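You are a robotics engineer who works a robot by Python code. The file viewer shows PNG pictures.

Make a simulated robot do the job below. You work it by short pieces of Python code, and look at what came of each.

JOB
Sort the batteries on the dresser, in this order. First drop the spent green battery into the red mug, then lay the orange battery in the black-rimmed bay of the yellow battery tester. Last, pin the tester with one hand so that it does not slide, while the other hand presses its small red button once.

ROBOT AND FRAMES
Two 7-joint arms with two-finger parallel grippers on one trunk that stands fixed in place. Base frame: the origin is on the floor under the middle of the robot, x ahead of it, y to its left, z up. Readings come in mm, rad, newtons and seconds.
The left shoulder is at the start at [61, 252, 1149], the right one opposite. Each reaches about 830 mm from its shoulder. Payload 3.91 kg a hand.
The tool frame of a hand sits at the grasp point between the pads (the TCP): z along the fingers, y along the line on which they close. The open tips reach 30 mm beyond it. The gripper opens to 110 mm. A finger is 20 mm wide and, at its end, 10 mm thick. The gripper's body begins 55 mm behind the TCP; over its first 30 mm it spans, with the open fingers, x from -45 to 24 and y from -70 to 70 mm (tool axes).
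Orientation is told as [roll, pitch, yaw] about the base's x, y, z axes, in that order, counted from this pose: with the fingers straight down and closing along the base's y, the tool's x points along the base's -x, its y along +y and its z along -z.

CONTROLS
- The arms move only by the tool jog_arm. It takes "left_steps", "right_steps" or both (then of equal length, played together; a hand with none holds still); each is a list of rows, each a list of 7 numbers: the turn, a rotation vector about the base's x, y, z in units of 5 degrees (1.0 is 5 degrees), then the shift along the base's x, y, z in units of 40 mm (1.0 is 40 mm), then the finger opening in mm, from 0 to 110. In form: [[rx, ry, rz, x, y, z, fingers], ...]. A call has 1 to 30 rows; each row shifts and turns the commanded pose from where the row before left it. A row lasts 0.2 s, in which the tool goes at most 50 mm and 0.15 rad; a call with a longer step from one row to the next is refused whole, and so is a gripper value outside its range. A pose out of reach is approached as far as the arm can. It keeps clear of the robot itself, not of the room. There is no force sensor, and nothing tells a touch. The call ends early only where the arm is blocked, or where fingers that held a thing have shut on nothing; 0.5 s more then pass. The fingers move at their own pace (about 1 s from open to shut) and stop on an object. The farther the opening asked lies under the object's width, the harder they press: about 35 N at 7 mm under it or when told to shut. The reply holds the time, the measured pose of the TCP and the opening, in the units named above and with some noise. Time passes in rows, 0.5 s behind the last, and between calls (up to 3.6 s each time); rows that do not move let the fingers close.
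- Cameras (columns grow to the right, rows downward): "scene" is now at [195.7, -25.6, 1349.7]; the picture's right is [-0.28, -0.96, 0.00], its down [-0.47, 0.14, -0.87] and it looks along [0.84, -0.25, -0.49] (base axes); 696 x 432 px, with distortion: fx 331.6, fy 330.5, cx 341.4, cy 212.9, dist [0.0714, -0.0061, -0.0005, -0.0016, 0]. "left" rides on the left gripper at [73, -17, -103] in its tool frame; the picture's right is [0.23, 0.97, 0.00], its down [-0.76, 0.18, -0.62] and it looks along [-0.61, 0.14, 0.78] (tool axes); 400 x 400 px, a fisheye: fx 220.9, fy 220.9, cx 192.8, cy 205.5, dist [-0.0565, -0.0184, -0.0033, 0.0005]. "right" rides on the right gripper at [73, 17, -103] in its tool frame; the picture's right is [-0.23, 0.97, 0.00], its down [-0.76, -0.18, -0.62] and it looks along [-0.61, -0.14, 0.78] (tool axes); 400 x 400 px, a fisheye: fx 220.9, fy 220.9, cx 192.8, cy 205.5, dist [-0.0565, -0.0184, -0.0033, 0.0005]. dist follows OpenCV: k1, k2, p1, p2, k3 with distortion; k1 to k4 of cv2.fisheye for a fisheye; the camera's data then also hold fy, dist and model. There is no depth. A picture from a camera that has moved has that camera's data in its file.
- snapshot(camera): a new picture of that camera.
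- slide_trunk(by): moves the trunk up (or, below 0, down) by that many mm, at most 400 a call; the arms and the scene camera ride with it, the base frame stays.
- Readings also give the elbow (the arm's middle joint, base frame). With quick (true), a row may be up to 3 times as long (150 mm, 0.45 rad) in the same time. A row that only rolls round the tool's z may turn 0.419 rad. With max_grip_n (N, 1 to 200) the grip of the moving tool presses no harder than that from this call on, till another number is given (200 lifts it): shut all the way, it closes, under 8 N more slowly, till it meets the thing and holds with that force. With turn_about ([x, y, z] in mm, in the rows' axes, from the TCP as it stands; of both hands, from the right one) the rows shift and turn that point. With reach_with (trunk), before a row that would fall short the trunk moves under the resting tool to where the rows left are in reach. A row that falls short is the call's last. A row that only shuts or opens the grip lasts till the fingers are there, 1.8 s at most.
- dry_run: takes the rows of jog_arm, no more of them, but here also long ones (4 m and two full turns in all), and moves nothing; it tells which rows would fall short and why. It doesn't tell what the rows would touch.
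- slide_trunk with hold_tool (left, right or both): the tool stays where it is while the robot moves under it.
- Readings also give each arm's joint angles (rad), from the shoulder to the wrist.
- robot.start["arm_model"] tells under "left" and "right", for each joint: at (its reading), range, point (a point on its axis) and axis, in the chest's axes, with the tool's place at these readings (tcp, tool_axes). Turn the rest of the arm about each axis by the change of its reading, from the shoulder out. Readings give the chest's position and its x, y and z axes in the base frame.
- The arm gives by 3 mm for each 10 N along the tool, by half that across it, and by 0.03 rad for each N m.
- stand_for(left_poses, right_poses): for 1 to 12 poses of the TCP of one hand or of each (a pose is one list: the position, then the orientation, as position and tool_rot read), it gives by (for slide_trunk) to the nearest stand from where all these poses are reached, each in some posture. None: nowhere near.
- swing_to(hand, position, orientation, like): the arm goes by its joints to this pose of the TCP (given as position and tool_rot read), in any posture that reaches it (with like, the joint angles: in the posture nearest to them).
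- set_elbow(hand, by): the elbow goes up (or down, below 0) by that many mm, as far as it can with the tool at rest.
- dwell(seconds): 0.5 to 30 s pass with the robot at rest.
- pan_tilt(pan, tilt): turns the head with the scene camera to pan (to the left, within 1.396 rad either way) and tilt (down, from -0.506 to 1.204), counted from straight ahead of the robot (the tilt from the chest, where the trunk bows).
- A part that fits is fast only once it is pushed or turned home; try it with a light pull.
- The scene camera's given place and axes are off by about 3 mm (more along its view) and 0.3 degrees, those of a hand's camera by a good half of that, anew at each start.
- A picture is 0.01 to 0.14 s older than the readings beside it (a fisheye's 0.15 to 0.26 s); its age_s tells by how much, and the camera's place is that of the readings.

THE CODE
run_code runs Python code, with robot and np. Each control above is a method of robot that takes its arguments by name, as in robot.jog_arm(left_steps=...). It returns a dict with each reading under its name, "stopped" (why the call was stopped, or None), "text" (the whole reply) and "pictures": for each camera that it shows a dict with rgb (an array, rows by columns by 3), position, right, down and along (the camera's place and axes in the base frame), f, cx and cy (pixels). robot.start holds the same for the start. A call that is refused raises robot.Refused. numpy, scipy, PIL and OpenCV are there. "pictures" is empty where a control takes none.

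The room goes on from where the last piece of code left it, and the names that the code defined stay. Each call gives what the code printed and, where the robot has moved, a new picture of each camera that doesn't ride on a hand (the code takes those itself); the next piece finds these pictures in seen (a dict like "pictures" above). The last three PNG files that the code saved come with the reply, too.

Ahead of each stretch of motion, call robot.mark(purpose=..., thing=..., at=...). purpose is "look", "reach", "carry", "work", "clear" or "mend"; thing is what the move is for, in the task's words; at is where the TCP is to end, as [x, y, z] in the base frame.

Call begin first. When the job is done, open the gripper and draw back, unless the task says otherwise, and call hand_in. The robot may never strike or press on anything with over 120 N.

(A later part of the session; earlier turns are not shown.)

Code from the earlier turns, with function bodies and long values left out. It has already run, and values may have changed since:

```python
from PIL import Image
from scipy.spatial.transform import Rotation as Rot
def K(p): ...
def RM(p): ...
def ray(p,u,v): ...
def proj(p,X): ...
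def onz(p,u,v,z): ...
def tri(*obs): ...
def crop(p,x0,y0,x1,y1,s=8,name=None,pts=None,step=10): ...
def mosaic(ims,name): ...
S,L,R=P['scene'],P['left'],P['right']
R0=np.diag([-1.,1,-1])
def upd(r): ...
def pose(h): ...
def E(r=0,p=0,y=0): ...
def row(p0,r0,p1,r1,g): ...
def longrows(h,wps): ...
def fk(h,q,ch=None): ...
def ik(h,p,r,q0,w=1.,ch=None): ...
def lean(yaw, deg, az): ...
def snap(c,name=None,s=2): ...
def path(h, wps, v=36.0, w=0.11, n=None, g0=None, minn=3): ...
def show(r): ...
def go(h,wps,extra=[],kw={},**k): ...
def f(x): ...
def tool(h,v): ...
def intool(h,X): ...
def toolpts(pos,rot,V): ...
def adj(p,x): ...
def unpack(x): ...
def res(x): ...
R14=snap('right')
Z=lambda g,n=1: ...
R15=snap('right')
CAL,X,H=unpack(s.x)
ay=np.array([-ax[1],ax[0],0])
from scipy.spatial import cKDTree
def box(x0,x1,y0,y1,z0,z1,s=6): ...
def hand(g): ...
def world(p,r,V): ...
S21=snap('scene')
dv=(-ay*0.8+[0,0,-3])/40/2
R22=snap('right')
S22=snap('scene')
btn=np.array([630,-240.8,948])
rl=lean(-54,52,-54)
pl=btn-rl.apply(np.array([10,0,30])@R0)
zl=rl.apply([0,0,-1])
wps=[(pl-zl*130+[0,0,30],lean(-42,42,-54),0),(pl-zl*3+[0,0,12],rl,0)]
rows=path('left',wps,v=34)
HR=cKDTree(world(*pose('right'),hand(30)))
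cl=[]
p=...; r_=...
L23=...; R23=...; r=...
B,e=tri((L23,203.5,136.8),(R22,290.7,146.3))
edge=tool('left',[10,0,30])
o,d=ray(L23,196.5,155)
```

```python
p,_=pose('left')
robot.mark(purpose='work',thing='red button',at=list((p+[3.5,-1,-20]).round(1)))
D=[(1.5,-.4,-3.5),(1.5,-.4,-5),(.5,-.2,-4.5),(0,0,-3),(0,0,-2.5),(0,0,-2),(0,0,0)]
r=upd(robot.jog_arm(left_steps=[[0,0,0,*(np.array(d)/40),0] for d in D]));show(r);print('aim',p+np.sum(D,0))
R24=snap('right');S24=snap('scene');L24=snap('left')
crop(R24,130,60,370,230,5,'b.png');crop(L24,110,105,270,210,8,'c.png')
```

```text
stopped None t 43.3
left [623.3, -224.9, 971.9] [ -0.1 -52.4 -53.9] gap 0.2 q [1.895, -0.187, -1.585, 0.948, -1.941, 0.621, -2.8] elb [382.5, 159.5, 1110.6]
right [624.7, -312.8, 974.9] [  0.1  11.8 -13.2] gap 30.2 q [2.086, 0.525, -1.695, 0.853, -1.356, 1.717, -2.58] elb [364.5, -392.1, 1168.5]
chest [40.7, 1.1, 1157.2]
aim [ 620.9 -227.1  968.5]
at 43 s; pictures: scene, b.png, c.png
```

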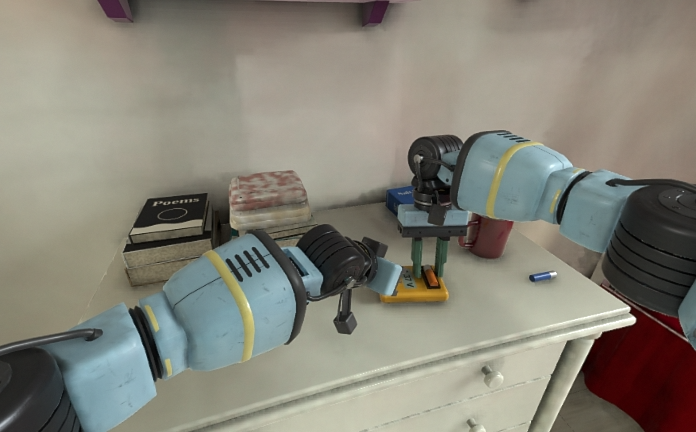

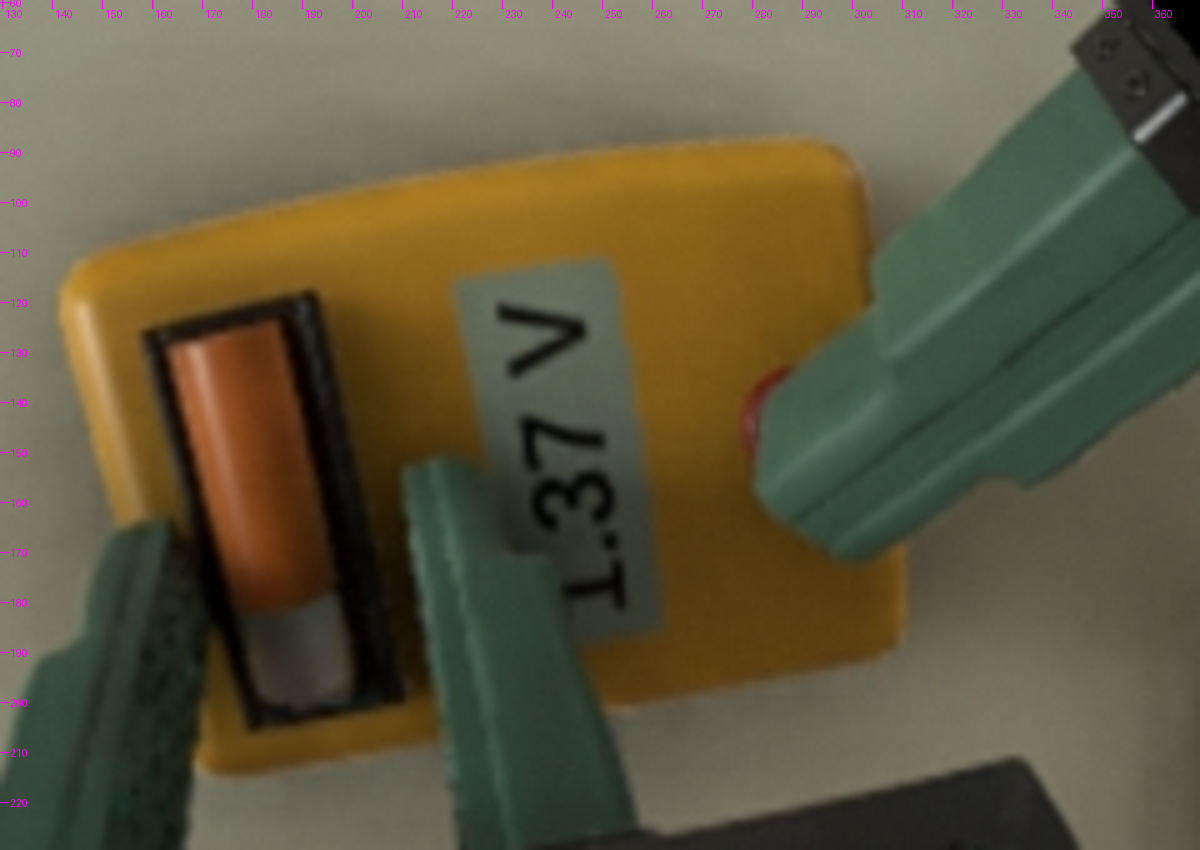

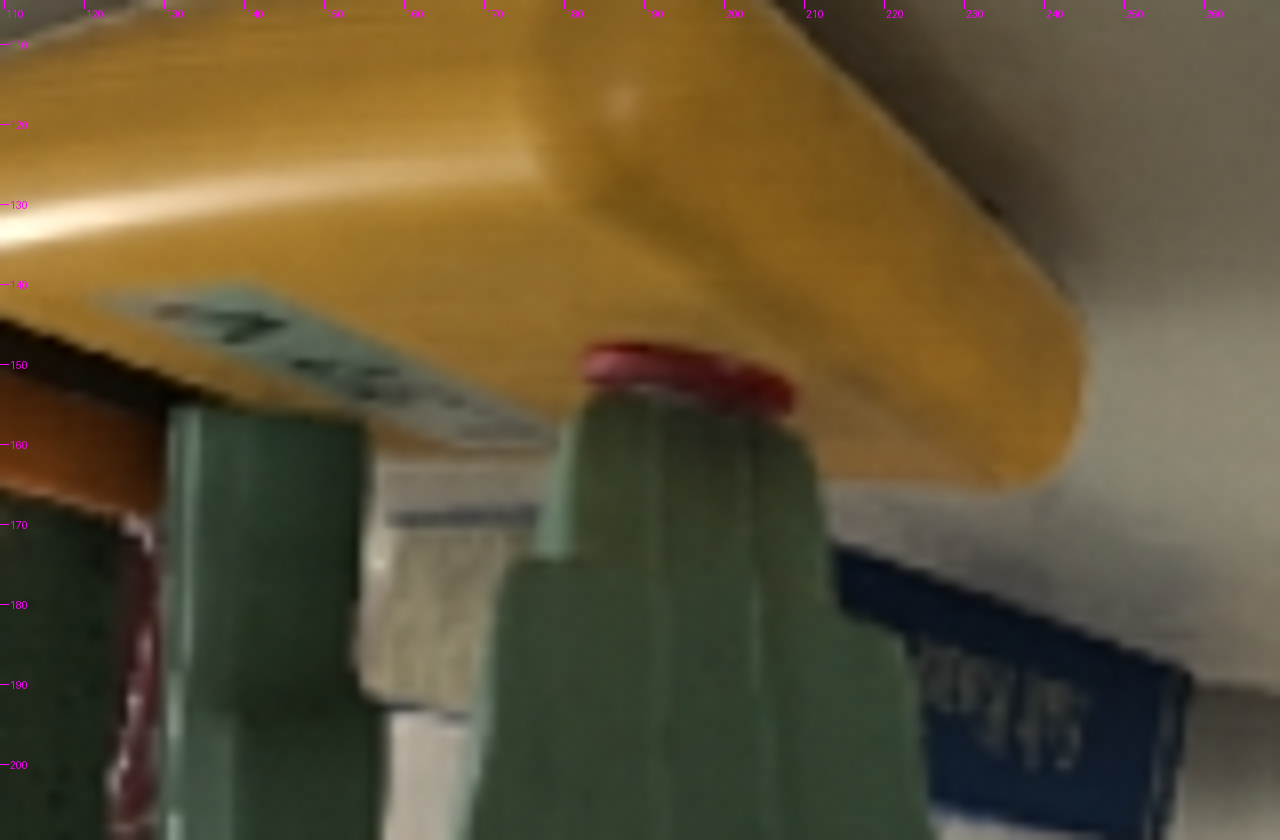

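```python
p,rl_=pose('left');q,rr_=pose('right')
endL=p-zl*160+[0,0,40]
rowsL=[[0,0,0,0,0,7/40,0]]+path('left',[(p-zl*14+[0,0,8],rl_,0),(p-zl*55+[0,0,16],rl_,0),(endL-[0,0,7],lean(-45,40,-54),110)],g0=0,v=26)
rowsR=Z(30,4)+path('right',[(q+[0,0,35],rr_,30),([565,-350,1090],E(y=-13.6),110)],g0=30,v=26)
n=max(len(rowsL),len(rowsR));rowsL+=Z(110,n-len(rowsL));rowsR+=Z(110,n-len(rowsR))
d=robot.dry_run(left_steps=rowsL,right_steps=rowsR);print(n,d['text'])
if 'fall short: row' not in d['text']:
    robot.mark(purpose='clear',thing='red button and battery tester',at=list(endL.round()))
    r=upd(robot.jog_arm(left_steps=rowsL,right_steps=rowsR));show(r)
    S25=snap('scene');R25=snap('right','b.png');L25=snap('left','c.png')
    a,b=crop(S,360,175,630,320,4),crop(S25,360,175,630,320,4);m=Image.new('RGB',(a.width,a.height*2));m.paste(a,(0,0));m.paste(b,(0,a.height));m.save('a.png')
```

```text
12 every row is in reach
stopped None t 46.2
left [549.2, -124.1, 1106.0] [ -7.3 -39.  -42.3] gap 109.5 q [2.192, 0.133, -1.482, 1.489, -1.717, 1.072, -2.492] elb [387.7, 265.4, 1207.8]
right [567.1, -352.0, 1088.2] [ -0.1   0.3 -13.6] gap 109.7 q [2.321, 0.845, -1.655, 1.381, -1.398, 1.754, -2.361] elb [296.6, -478.6, 1219.6]
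chest [41.5, 0.0, 1156.9]
at 46 s; pictures: scene, b.png, c.png, a.png
```

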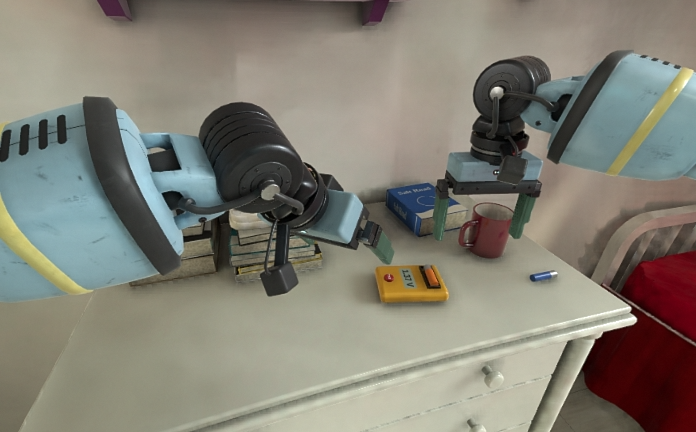

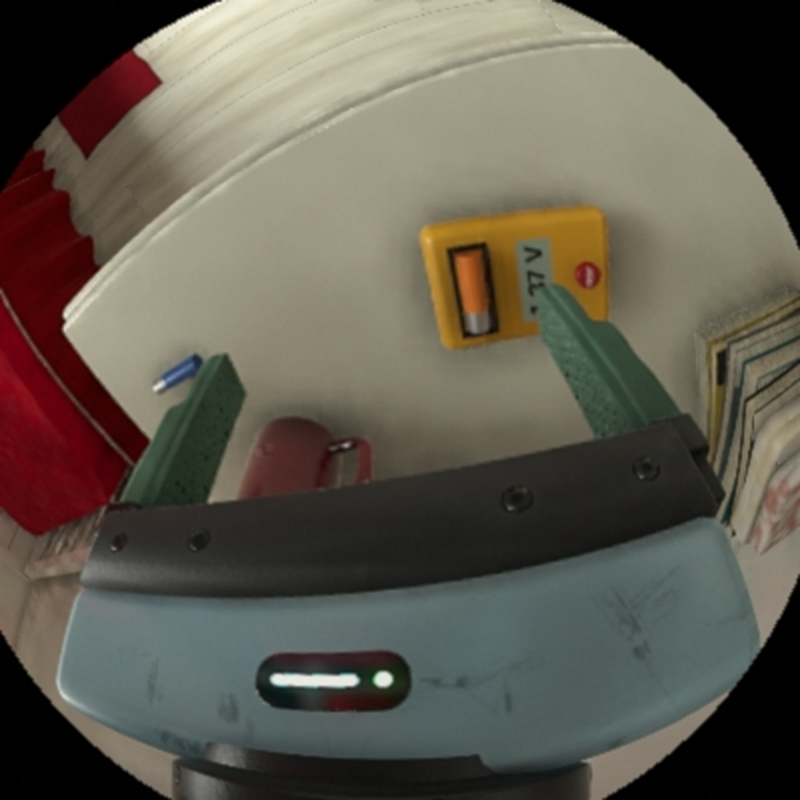

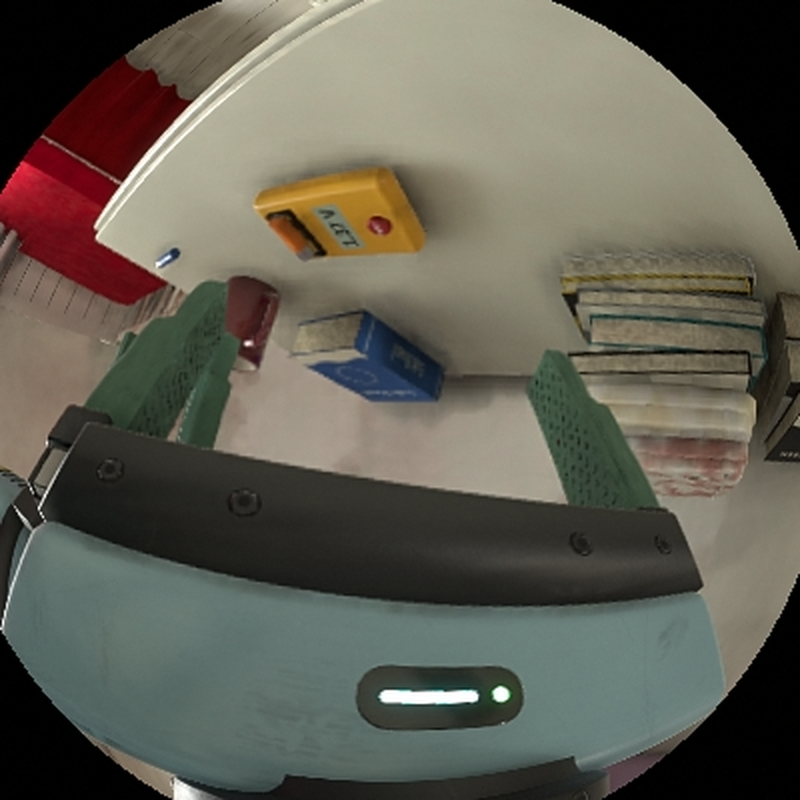

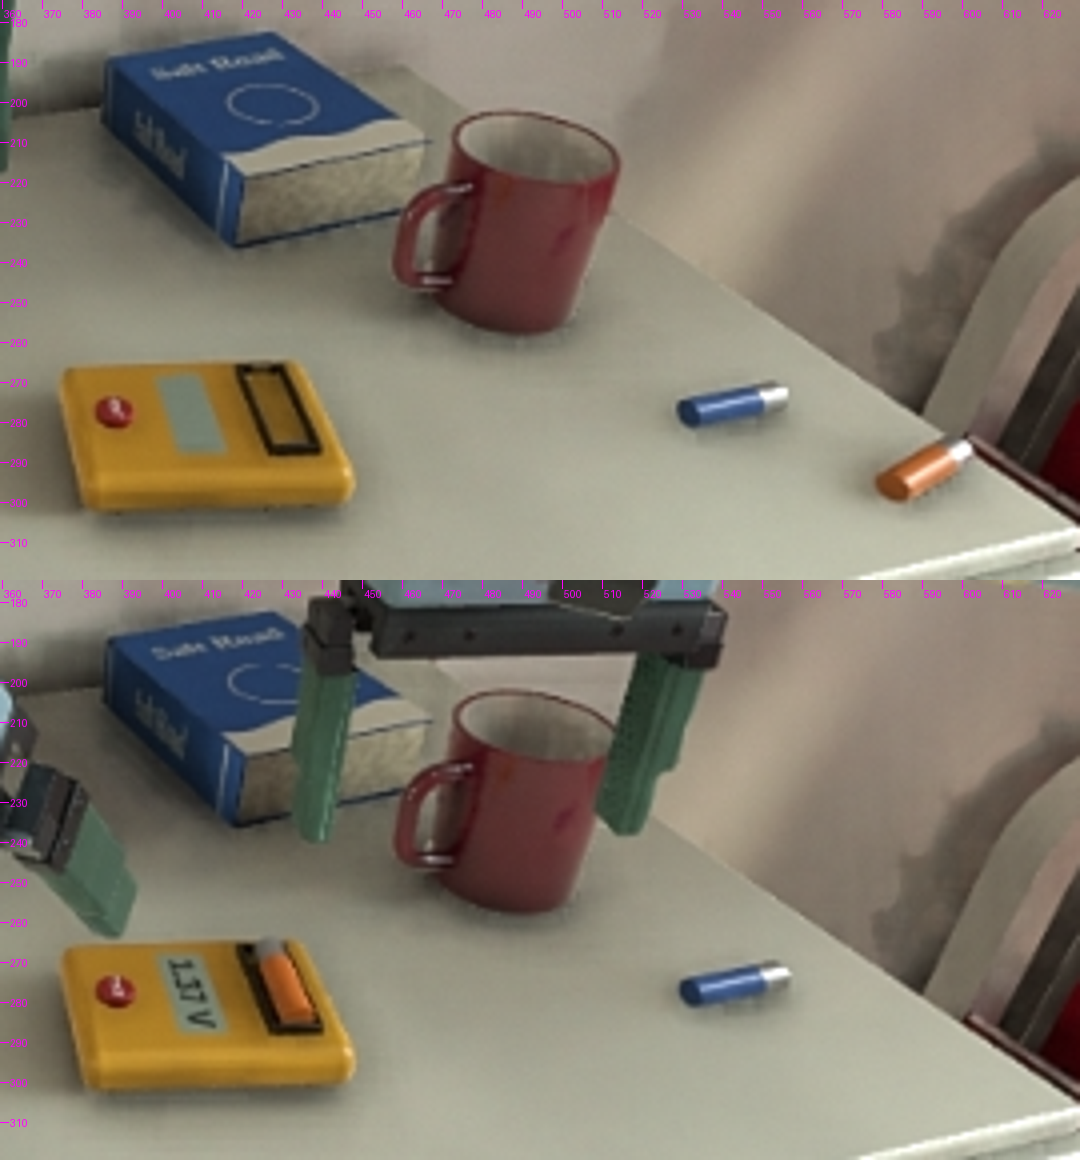

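Request:
hand_in()

```text
Handed in.
```

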